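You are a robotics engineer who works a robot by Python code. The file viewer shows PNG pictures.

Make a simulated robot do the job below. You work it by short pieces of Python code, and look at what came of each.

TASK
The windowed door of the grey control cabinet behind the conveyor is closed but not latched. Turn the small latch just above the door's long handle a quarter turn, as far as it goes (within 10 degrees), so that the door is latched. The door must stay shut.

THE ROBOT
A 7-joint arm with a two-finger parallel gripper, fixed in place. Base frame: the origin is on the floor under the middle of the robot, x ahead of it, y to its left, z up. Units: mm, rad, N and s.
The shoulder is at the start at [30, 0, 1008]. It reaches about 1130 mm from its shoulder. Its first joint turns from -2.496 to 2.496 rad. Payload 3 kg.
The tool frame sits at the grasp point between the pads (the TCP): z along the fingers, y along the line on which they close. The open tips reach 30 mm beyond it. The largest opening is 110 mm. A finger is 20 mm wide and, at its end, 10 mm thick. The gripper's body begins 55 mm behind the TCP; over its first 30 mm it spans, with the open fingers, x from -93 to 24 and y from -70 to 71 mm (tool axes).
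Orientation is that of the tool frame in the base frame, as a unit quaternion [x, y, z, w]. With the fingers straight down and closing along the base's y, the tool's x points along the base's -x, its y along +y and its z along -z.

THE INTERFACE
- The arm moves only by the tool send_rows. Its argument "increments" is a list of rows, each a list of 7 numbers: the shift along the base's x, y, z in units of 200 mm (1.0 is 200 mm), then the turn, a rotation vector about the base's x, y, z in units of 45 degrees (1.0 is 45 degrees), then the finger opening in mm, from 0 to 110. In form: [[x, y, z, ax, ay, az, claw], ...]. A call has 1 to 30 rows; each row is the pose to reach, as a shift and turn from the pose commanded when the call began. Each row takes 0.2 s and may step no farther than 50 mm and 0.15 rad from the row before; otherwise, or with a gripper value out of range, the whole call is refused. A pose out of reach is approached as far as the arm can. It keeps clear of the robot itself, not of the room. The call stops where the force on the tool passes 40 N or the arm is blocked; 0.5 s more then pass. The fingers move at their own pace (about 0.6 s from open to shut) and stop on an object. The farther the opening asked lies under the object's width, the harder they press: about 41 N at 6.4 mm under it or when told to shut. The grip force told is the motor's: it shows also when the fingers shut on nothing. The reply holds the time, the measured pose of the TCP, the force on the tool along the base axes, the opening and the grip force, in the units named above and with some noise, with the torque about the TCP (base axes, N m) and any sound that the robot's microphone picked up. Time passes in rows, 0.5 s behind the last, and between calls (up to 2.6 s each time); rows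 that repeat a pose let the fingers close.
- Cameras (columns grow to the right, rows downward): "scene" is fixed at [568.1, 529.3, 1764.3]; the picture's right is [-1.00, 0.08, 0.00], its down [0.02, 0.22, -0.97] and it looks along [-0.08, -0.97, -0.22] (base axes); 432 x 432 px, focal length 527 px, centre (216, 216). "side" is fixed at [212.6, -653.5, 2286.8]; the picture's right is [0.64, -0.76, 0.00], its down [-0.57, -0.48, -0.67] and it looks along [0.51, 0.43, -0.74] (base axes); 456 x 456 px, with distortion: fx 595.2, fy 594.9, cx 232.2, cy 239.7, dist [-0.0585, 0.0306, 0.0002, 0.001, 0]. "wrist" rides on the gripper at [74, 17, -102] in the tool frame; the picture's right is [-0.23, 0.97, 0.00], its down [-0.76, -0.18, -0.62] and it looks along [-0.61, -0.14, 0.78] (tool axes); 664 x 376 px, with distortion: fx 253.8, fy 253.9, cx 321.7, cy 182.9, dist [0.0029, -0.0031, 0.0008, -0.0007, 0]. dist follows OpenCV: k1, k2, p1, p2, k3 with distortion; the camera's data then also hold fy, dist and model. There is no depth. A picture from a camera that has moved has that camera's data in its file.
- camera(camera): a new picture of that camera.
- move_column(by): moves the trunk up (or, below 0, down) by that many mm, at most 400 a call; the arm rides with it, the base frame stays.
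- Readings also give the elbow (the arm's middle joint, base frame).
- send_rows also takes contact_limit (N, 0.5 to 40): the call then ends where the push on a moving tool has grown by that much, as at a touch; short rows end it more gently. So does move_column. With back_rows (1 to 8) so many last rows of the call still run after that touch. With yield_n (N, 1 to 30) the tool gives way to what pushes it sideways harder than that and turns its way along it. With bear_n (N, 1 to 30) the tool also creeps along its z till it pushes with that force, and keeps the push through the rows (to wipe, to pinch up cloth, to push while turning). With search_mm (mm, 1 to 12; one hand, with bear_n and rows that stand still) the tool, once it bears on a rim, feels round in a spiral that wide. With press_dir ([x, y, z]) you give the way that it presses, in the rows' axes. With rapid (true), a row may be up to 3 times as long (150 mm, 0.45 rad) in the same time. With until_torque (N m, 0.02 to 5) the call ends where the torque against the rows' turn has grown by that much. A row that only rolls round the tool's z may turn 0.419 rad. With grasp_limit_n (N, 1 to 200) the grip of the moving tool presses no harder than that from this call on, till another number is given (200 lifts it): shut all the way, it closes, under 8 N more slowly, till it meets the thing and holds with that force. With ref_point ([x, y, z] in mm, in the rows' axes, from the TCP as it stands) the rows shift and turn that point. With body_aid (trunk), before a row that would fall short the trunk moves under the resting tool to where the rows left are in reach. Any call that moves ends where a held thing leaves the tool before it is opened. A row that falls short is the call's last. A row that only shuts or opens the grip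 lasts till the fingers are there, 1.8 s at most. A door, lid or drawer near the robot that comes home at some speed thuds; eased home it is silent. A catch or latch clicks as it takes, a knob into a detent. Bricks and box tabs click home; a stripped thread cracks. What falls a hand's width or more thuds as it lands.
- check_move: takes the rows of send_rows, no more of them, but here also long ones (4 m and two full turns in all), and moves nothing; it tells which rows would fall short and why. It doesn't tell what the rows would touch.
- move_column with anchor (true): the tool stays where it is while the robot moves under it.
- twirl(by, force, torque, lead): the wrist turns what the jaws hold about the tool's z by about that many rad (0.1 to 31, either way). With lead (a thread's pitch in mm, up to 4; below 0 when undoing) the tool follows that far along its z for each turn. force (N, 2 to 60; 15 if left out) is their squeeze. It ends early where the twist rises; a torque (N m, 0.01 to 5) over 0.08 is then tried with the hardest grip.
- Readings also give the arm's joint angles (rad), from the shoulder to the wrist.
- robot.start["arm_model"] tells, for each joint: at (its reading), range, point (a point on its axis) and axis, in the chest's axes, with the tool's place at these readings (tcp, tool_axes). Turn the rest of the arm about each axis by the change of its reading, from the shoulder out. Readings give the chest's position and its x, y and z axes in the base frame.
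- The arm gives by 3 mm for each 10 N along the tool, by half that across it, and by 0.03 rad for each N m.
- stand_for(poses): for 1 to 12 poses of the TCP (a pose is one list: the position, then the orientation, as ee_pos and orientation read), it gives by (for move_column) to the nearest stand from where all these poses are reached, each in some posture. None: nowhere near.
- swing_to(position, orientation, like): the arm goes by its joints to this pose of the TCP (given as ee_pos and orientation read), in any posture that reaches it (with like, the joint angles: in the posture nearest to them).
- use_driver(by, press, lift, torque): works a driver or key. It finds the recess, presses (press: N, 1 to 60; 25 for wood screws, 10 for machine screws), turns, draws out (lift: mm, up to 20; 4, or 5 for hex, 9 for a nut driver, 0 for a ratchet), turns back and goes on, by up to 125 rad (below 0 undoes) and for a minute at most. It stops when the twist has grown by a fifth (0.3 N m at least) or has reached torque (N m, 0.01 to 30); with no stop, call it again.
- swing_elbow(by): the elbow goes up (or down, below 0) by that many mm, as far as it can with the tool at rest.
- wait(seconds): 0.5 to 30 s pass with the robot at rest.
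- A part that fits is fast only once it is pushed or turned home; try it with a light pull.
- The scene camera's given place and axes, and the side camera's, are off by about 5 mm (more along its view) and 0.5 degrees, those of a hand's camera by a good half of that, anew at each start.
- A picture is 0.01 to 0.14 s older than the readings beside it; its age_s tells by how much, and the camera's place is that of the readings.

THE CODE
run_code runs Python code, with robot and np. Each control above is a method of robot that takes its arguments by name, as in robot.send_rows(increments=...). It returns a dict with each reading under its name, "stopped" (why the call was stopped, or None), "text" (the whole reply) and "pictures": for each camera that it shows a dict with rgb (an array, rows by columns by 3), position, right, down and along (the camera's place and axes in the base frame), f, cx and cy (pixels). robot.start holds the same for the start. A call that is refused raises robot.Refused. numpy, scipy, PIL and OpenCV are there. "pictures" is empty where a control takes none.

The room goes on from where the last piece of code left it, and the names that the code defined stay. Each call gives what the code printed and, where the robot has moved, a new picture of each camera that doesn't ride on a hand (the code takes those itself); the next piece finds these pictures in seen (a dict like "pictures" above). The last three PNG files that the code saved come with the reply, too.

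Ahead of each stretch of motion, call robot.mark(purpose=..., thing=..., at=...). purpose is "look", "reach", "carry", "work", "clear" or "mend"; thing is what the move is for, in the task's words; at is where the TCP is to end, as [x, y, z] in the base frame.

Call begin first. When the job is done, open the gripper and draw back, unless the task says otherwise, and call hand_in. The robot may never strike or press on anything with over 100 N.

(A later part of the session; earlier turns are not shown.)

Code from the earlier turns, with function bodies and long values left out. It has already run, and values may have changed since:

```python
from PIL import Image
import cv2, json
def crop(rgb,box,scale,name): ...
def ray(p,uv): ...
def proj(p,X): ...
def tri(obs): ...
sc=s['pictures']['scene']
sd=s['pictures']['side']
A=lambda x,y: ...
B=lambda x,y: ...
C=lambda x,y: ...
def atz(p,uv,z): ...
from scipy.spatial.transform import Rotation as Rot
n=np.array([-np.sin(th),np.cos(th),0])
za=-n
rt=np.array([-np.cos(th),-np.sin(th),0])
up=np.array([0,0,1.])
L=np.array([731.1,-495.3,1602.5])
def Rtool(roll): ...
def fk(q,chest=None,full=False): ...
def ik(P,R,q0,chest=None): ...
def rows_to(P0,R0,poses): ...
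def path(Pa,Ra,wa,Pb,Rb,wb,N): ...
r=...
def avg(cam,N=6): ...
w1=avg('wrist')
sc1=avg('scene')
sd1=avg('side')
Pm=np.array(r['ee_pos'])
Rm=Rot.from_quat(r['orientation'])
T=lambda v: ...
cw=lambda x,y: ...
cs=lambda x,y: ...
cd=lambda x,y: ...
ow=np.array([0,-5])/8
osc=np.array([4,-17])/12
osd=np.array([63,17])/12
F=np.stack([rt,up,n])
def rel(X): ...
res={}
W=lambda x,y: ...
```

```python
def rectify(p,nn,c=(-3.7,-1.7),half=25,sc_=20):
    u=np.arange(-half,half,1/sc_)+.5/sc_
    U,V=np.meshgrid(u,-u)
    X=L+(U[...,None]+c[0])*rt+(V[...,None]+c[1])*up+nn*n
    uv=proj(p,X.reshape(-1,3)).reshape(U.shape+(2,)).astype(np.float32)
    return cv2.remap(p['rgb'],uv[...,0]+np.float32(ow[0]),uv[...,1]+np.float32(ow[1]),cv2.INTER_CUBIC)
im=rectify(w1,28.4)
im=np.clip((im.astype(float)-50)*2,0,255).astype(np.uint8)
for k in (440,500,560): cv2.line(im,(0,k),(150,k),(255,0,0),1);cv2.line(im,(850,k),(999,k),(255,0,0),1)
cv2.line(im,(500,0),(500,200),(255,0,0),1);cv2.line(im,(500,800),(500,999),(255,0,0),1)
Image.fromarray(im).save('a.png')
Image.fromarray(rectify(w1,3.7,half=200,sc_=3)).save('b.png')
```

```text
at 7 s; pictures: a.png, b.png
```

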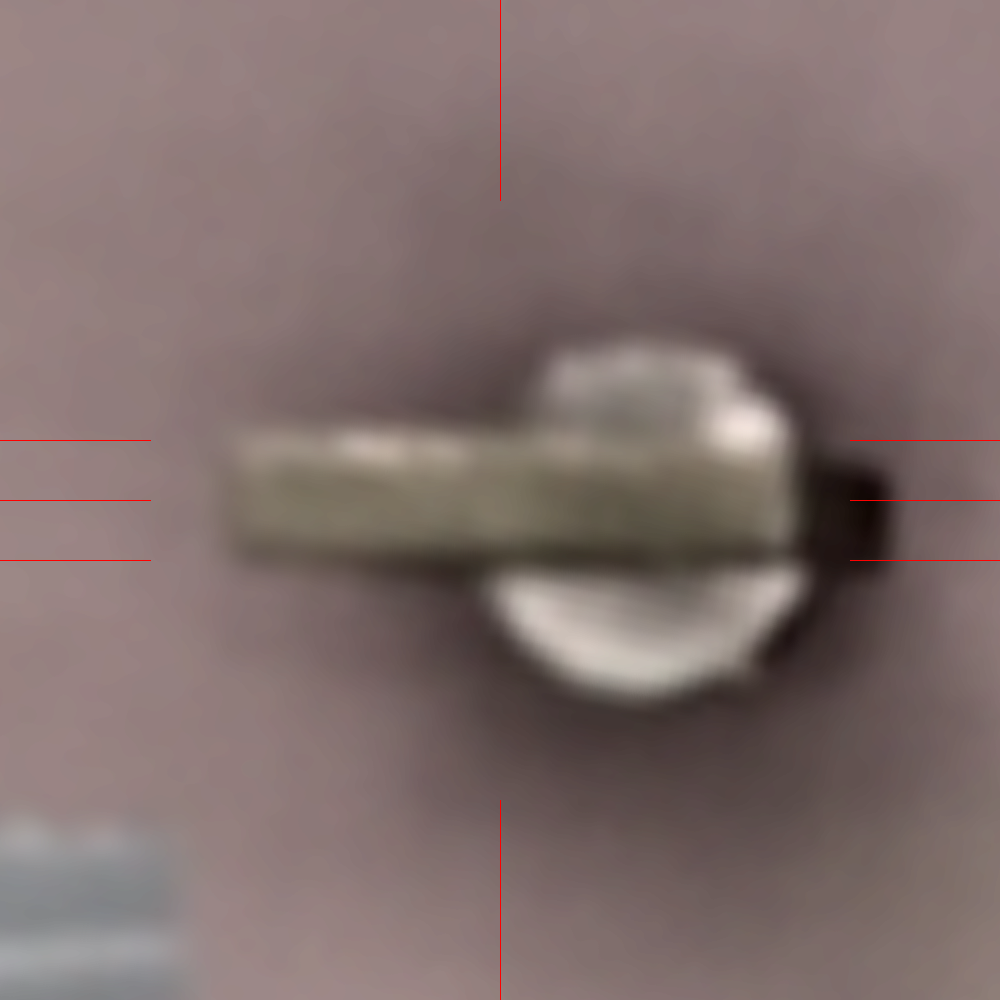

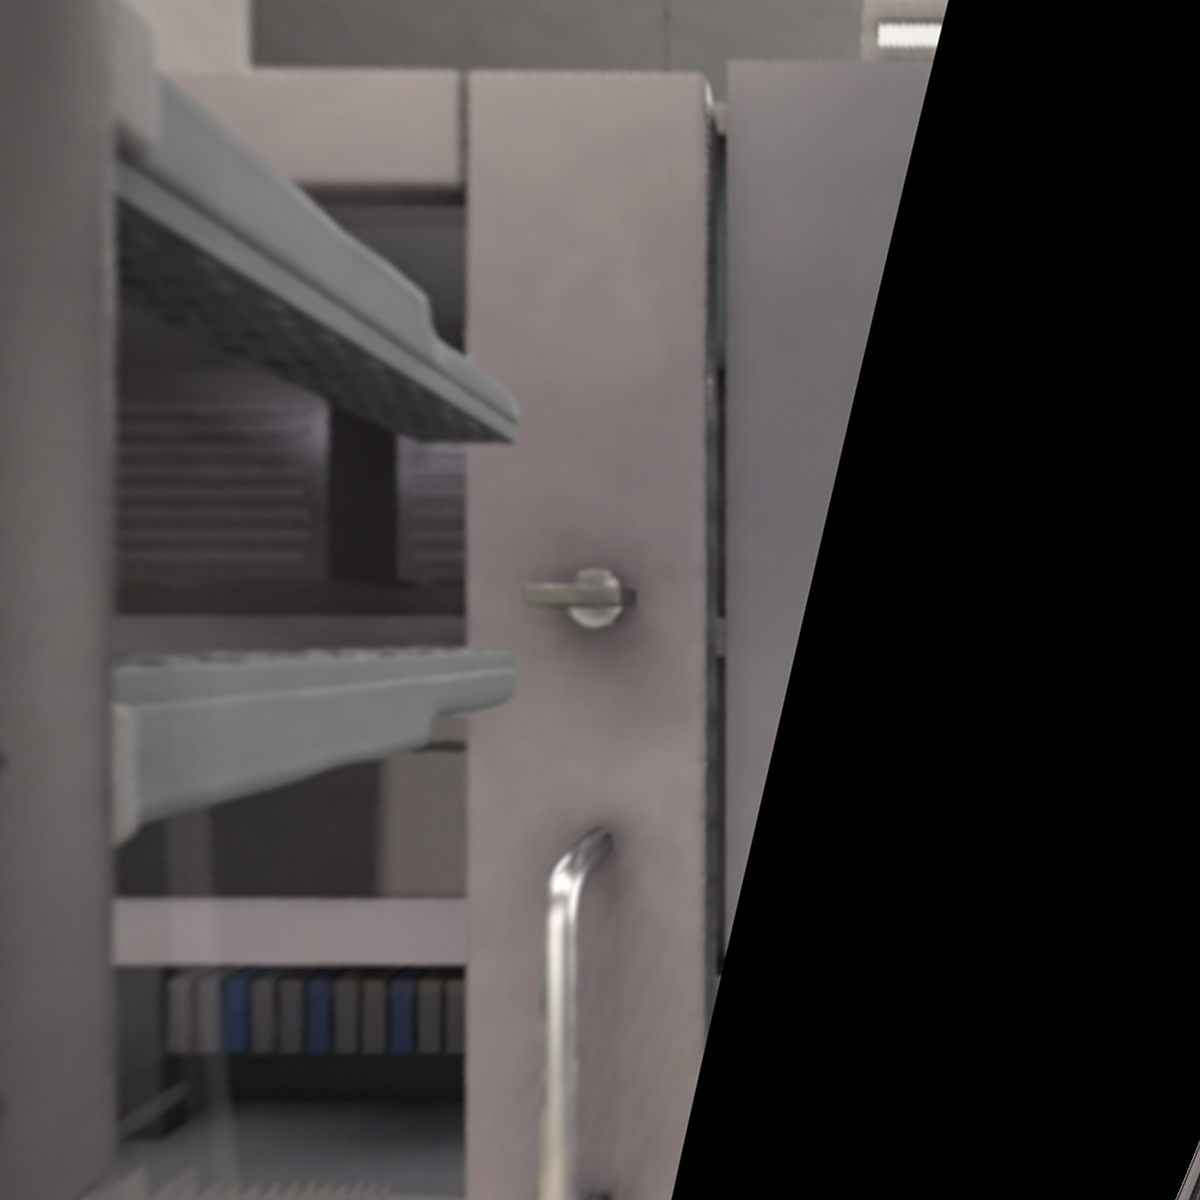

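```python
Lc=L+rt*-3.6+up*-1.6
Gp=Lc+n*42
robot.mark(purpose='reach',thing='small latch above the door handle',at=[float(v) for v in Gp])
Rg=Rtool(-90)
ps=[]
for u,ul,w in [(.1,.25,36),(.3,.6,32),(.52,.9,28),(.72,1,24),(.87,1,20),(.96,1,20),(1,1,20)]:
    d=Gp-Pm;dn=(d@n)*n
    ps.append((Pm+dn*u+(d-dn)*ul,Rg,w))
r=robot.send_rows(increments=rows_to(Pm,Rg,ps));print(r['text'])
Pm=np.array(r['ee_pos']);Rm=Rot.from_quat(r['orientation']);print(rel(Pm),np.degrees((Rg.inv()*Rm).as_rotvec()))
w2=avg('wrist');sc2=avg('scene');sd2=avg('side')
crop(w2['rgb'],(250,70,400,210),8,'a.png')
crop(sc2['rgb'],(65,150,165,220),12,'b.png')
crop(sd2['rgb'],(310,275,420,350),12,'c.png')
```

```text
clock: 9.1
ee_pos: [703.4, -465.2, 1600.3]
orientation: [0.271, -0.652, 0.655, -0.269]
force: [0.3, 0.6, -0.4]
moment: [-0.01, 0.02, 0.0]
width: 19.8
grasp_force: 0.0
joint angles: [0.927, 0.19, -0.265, 0.215, -0.829, 0.068, -0.312]
elbow: [341.3, -161.1, 1590.6]
joints allow a turn about the tool's z of: [3.665, -2.967]
trunk travel left (down, up): [-482.0, 8.0]
chest position: [1.1, 0.2, 1186.8]
chest axes: [[1.0, 0.0, -0.0005], [0.0, 1.0, 0.0], [0.0005, 0.0, 1.0]]
[-1.6 -2.2 40.9] [ 0.16288854 -0.04690359 -0.24254148]
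at 9 s; pictures: scene, side, a.png, b.png, c.png
```

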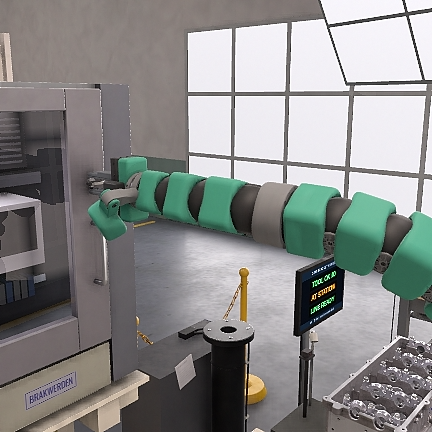

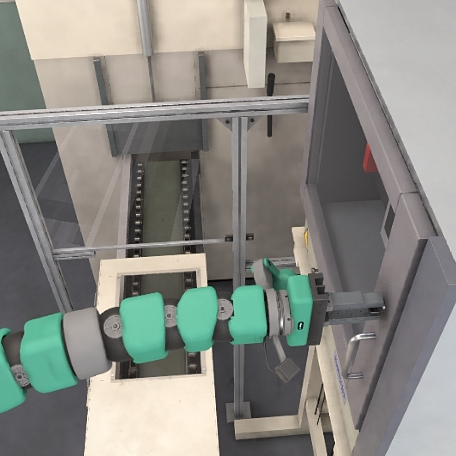

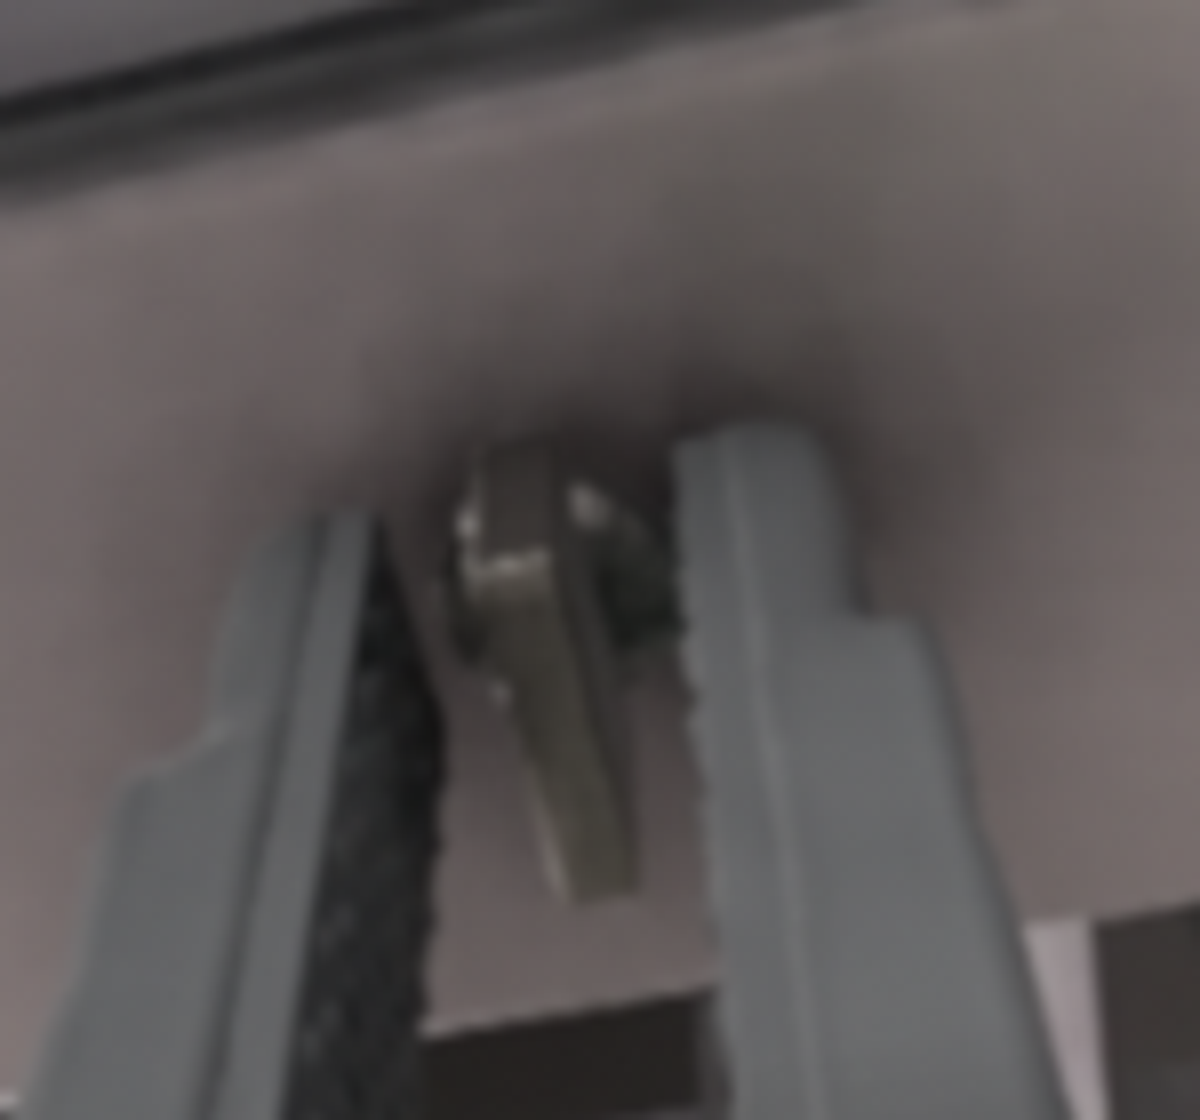

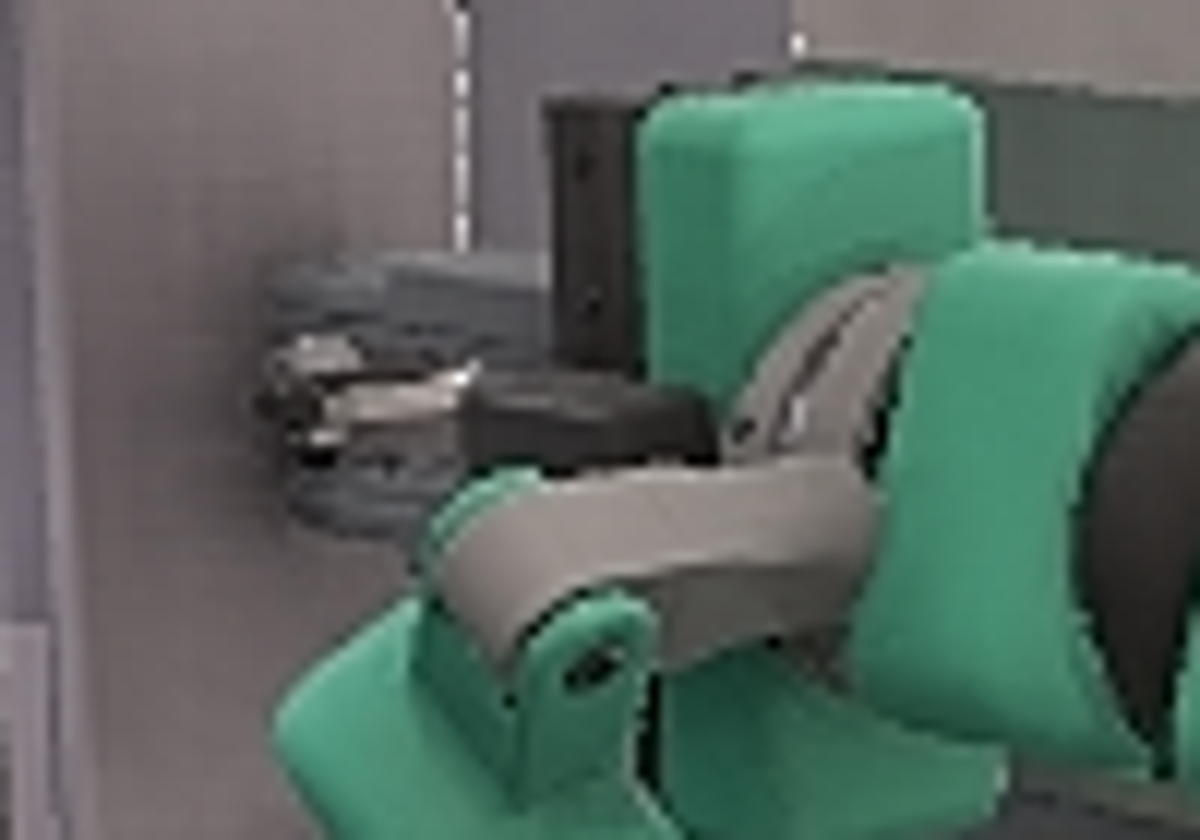

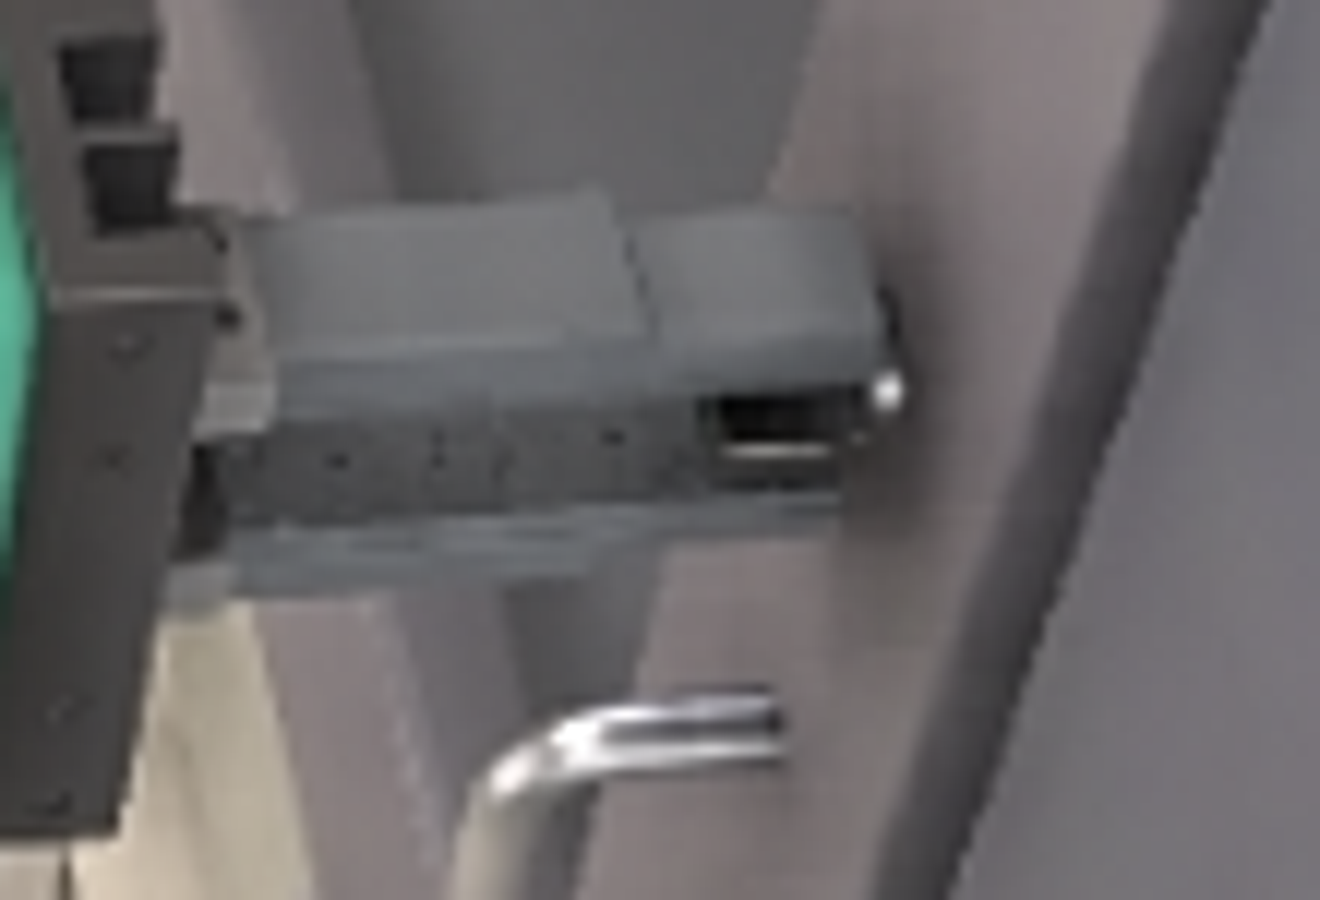

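```python
cw2=lambda x,y:np.array((250+x/8-.5,70+y/8-.5))
def onn(p,uv,nn):
    o,d=ray(p,uv);return o+d*((nn-(o-L)@n)/(d@n))
a=onn(w2,cw2(510,568)-ow,28.4);b=onn(w2,cw2(603,900)-ow,28.4)
print(rel(a),rel(b),rel((a+b)/2),np.linalg.norm(a-b),Rm.inv().apply((a+b)/2-Pm))
print(rel(tri([(w1,cw(595,555)-ow),(w2,cw2(510,568)-ow)])[0]),rel(tri([(w1,cw(645,825)-ow),(w2,cw2(603,900)-ow)])[0]))
for v in [(10,-11.3,30),(10,11.3,30),(-10,-11.3,30)]:
    print(v,((proj(w2,T(v))[0]+ow+.5-(250,70))*8).round())
```

```text
[10.8 -1.5 28.4] [-17.   -1.4  28.4] [-3.1 -1.5 28.4] 27.806717176181834 [-1.49685014 -0.70941053 12.47836375]
[11.  -1.8 29. ] [-17.3  -1.2  27.9]
(10, -11.3, 30) [380. 506.]
(10, 11.3, 30) [688. 440.]
(-10, -11.3, 30) [453. 732.]
at 9 s; pictures: none, as the robot has not moved
```

```python
robot.mark(purpose='reach',thing='small latch above the door handle',at=[float(v) for v in Pm+rt*-1.7+up*0.7])
d=rt*-1.7+up*0.7
row=lambda d,rv,w:list(np.array(d)/200)+list(np.array(rv)/np.radians(45))+[float(w)]
r=robot.send_rows(increments=[row(d,[0,0,0],14),row(d,[0,0,0],8),row(d,[0,0,0],0),row(d,[0,0,0],0)]);print(r['text'])
Pm=np.array(r['ee_pos']);Rm=Rot.from_quat(r['orientation']);print(rel(Pm),np.degrees((Rg.inv()*Rm).as_rotvec()))
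def rep(r):
    Pm=np.array(r['ee_pos']);Rm=Rot.from_quat(r['orientation'])
    print('rel',rel(Pm),'rot',np.degrees((Rg.inv()*Rm).as_rotvec()).round(1),'F(rt,up,n)',(F@r['force']).round(1),'Mz',round(float(za@r['moment']),3),'w',r['width'],r['stopped'])
rep(r)
w3=avg('wrist');crop(w3['rgb'],(250,70,400,210),6,'a.png')
```

```text
clock: 10.4
ee_pos: [705.9, -464.7, 1600.7]
orientation: [0.271, -0.653, 0.654, -0.269]
force: [-2.5, 2.1, -0.6]
mean force: [-1.7, 1.15, -0.41]
moment: [0.08, -0.16, -0.19]
width: 5.9
grasp_force: 40.9
joint angles: [0.918, 0.192, -0.262, 0.213, -0.827, 0.072, -0.318]
elbow: [345.2, -161.3, 1591.2]
joints allow a turn about the tool's z of: [3.665, -2.967]
trunk travel left (down, up): [-482.0, 8.0]
chest position: [1.2, 0.0, 1186.7]
chest axes: [[1.0, 0.0, -0.0006], [0.0, 1.0, 0.0002], [0.0006, -0.0002, 1.0]]
[-3.7 -1.8 39.5] [ 0.01308109 -0.04690365 -0.18071905]
rel [-3.7 -1.8 39.5] rot [ 0.  -0.  -0.2] F(rt,up,n) [ 0.3 -0.6  3.3] Mz 0.17 w 5.9 None
at 10 s; pictures: scene, side, a.png
```

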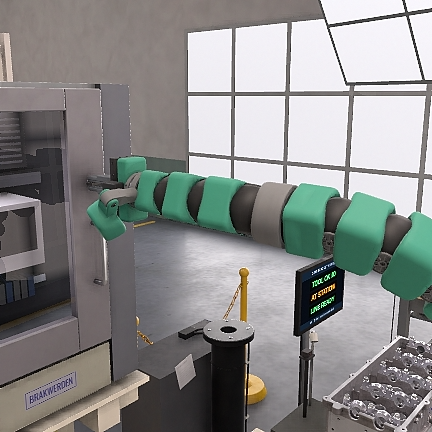

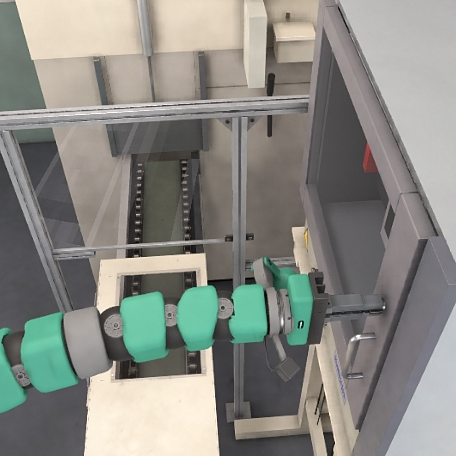

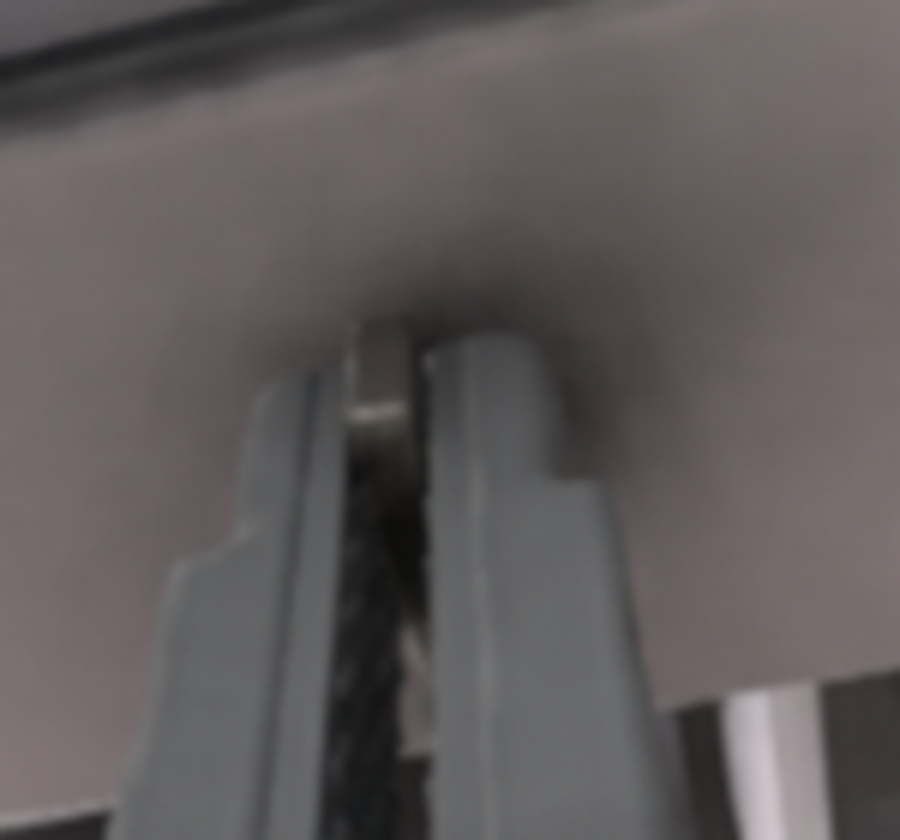

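```python
robot.mark(purpose='work',thing='small latch above the door handle',at=[float(v) for v in Pm])
steps=[1.3]*6+[2,3,4]+[5]*12+[4,3,2]+[1.2]*6
ang=np.cumsum(steps);print(ang[-1])
rows=[row([0,0,0],za*np.radians(a),0) for a in ang]
r=robot.send_rows(increments=rows,until_torque=0.5);print(r['text']);rep(r)
w4=avg('wrist');Image.fromarray(w4['rgb']).resize((1328,752),Image.BICUBIC).save('a.png')
```

```text
93.00000000000001
clock: 16.7
ee_pos: [705.7, -464.5, 1601.1]
orientation: [0.272, 0.655, -0.269, 0.652]
force: [-4.1, -3.9, 0.1]
moment: [-0.27, -0.02, -0.05]
width: 5.9
grasp_force: 40.5
joint angles: [1.173, 0.187, -0.396, 0.161, -0.297, 0.094, 0.939]
elbow: [342.8, -166.5, 1571.5]
joints allow a turn about the tool's z of: [2.094, -4.538]
trunk travel left (down, up): [-482.0, 8.0]
chest position: [-0.1, -1.9, 1187.2]
chest axes: [[1.0, 0.0, -0.0002], [0.0, 1.0, 0.0005], [0.0002, -0.0005, 1.0]]
heard: click
stopped in row 30: the torque grew by the amount asked; the commanded pose is now the measured one
rel [-3.7 -1.4 39.7] rot [-0.4  0.1 90.1] F(rt,up,n) [5.7 0.1 0.1] Mz -0.176 w 5.9 stopped in row 30: the torque grew by the amount asked; the commanded pose is now the measured one
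at 17 s; pictures: scene, side, a.png
```

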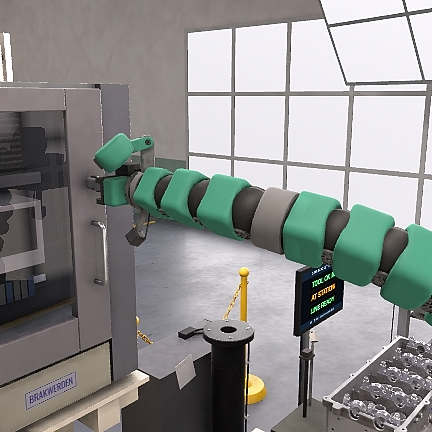

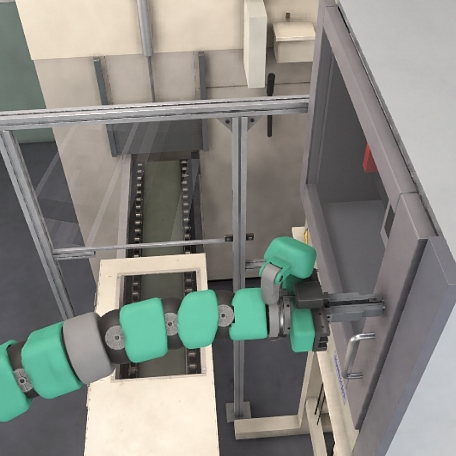

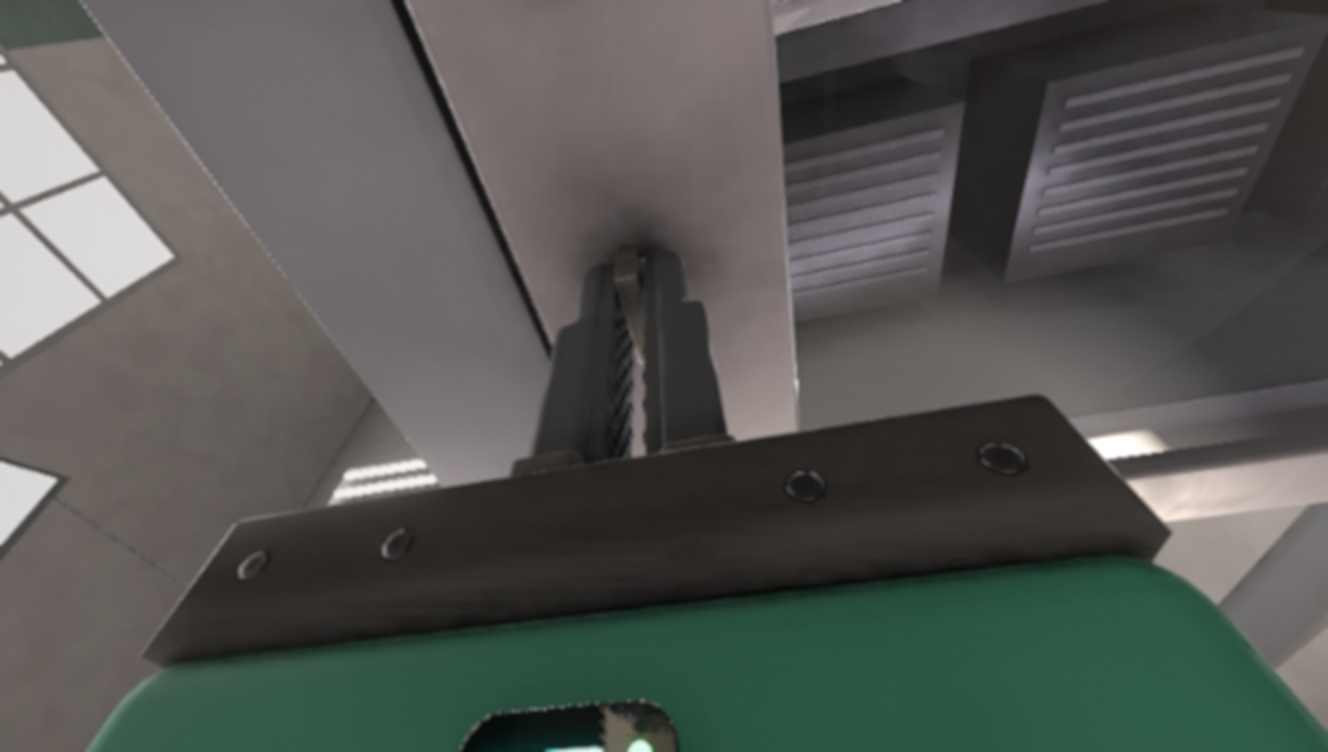

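```python
Pm=np.array(r['ee_pos'])
robot.mark(purpose='clear',thing='small latch above the door handle',at=[float(v) for v in Pm+n*110])
rows=[row([0,0,0],[0,0,0],28)]+[row(n*d,[0,0,0],w) for d,w in [(5,34),(16,42),(34,52),(56,62),(78,72),(96,80),(106,80),(110,80)]]
r=robot.send_rows(increments=rows);print(r['text']);rep(r)
w5=avg('wrist');sc5=avg('scene');sd5=avg('side')
im=rectify(w5,28.4,half=40,sc_=10);im=np.clip((im.astype(float)-30)*1.7,0,255).astype(np.uint8)
for k in (370,400,430): cv2.line(im,(k,0),(k,150),(255,0,0),1);cv2.line(im,(k,650),(k,799),(255,0,0),1)
Image.fromarray(im).save('a.png')
Image.fromarray(np.hstack([sc['rgb'][70:400,40:150],sc5['rgb'][70:400,40:150]])).resize((880,1320),Image.BICUBIC).save('b.png')
Image.fromarray(np.hstack([sd['rgb'][180:440,330:456],sd5['rgb'][180:440,330:456]])).resize((1260,1300),Image.BICUBIC).save('c.png')
```

```text
clock: 19.7
ee_pos: [627.9, -388.1, 1599.4]
orientation: [0.272, 0.655, -0.267, 0.652]
force: [-1.2, 1.2, 0.2]
moment: [-0.04, -0.03, 0.05]
width: 79.7
grasp_force: 0.1
joint angles: [0.955, 0.056, -0.391, 0.344, -0.201, -0.014, 0.976]
elbow: [296.9, -45.8, 1608.0]
joints allow a turn about the tool's z of: [4.887, -5.585]
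trunk travel left (down, up): [-482.0, 8.0]
chest position: [0.3, -1.5, 1187.2]
chest axes: [[1.0, 0.0, -0.0005], [0.0, 1.0, 0.0001], [0.0005, -0.0001, 1.0]]
rel [ -2.4  -3.1 148.8] rot [-0.6  0.  90.3] F(rt,up,n) [0.  0.2 1.7] Mz -0.007 w 79.7 None
at 20 s; pictures: scene, side, a.png, b.png, c.png
```

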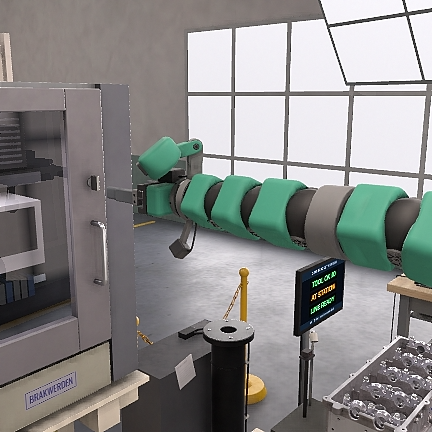

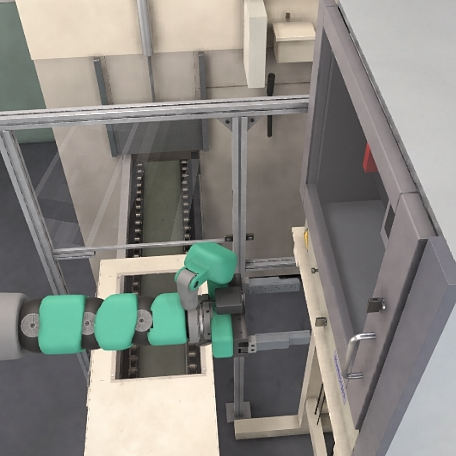

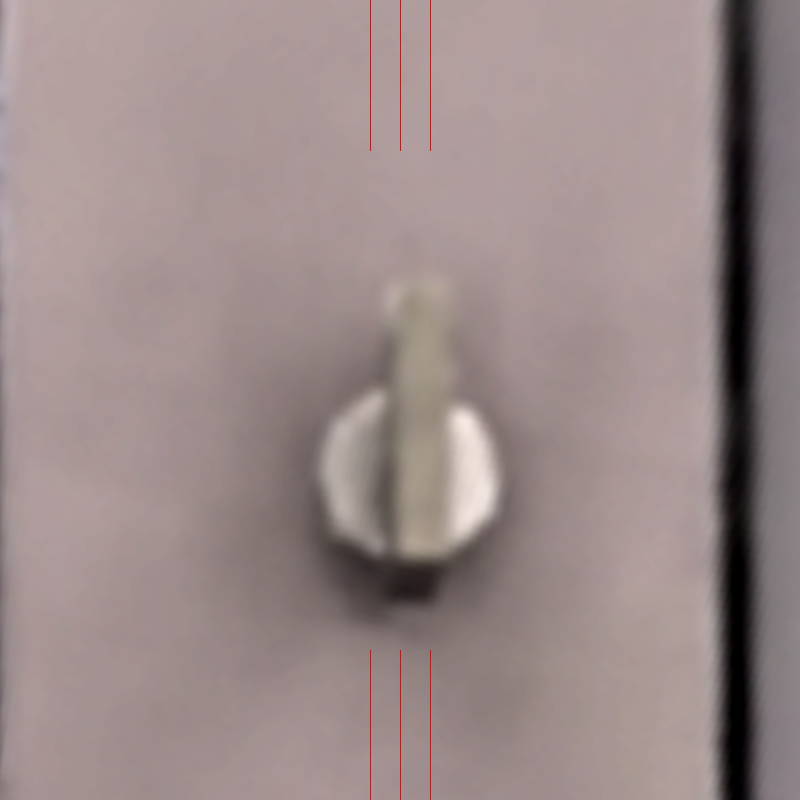

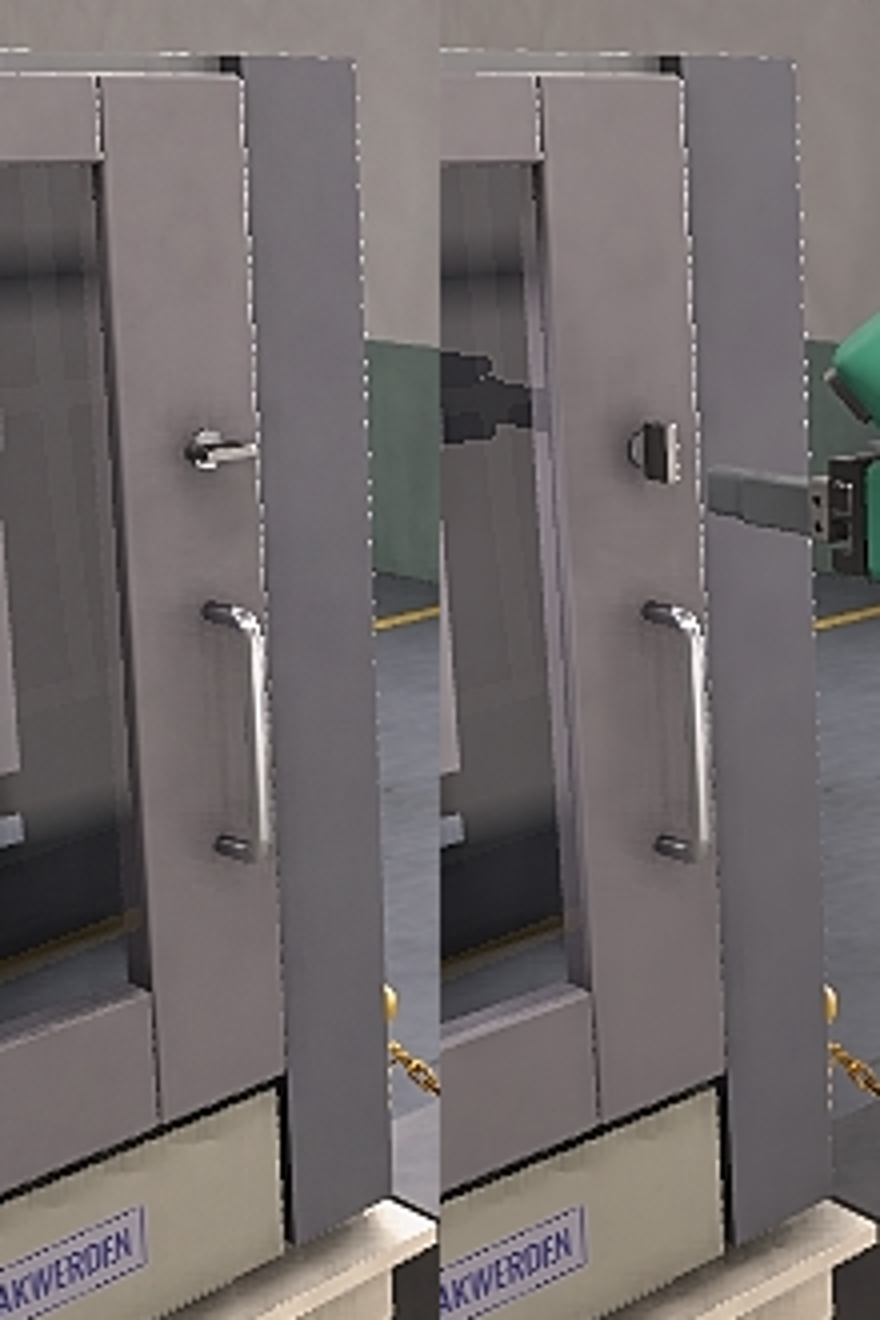

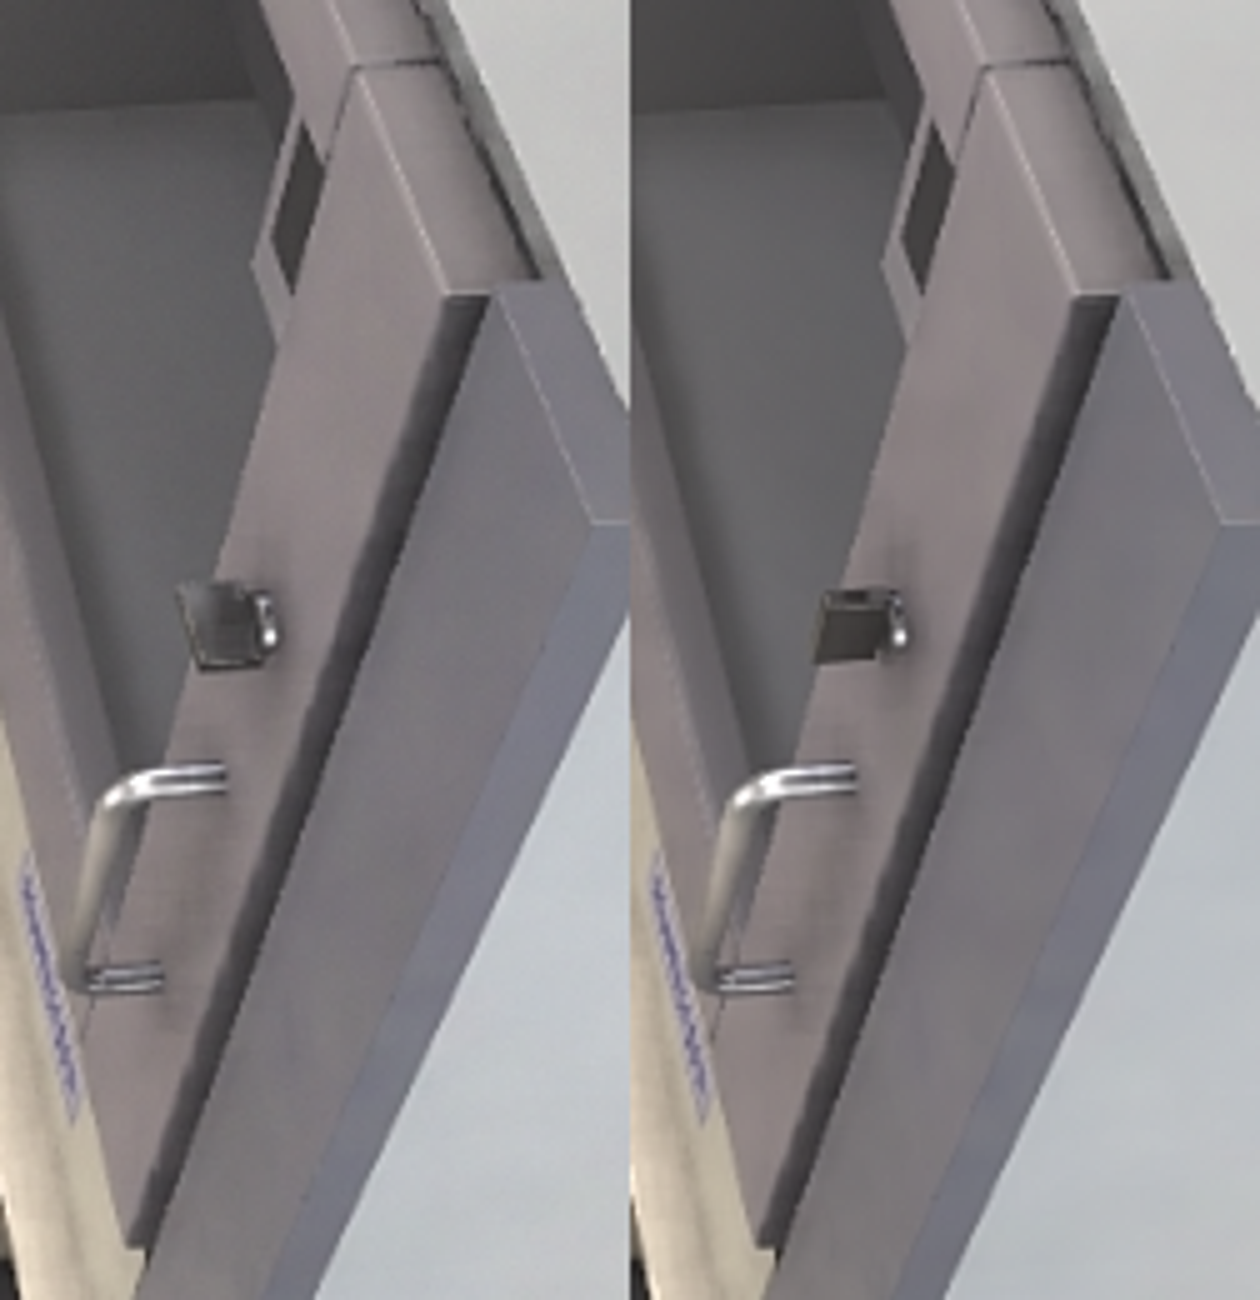

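Request:
hand_in()

```text
Handed in.
```

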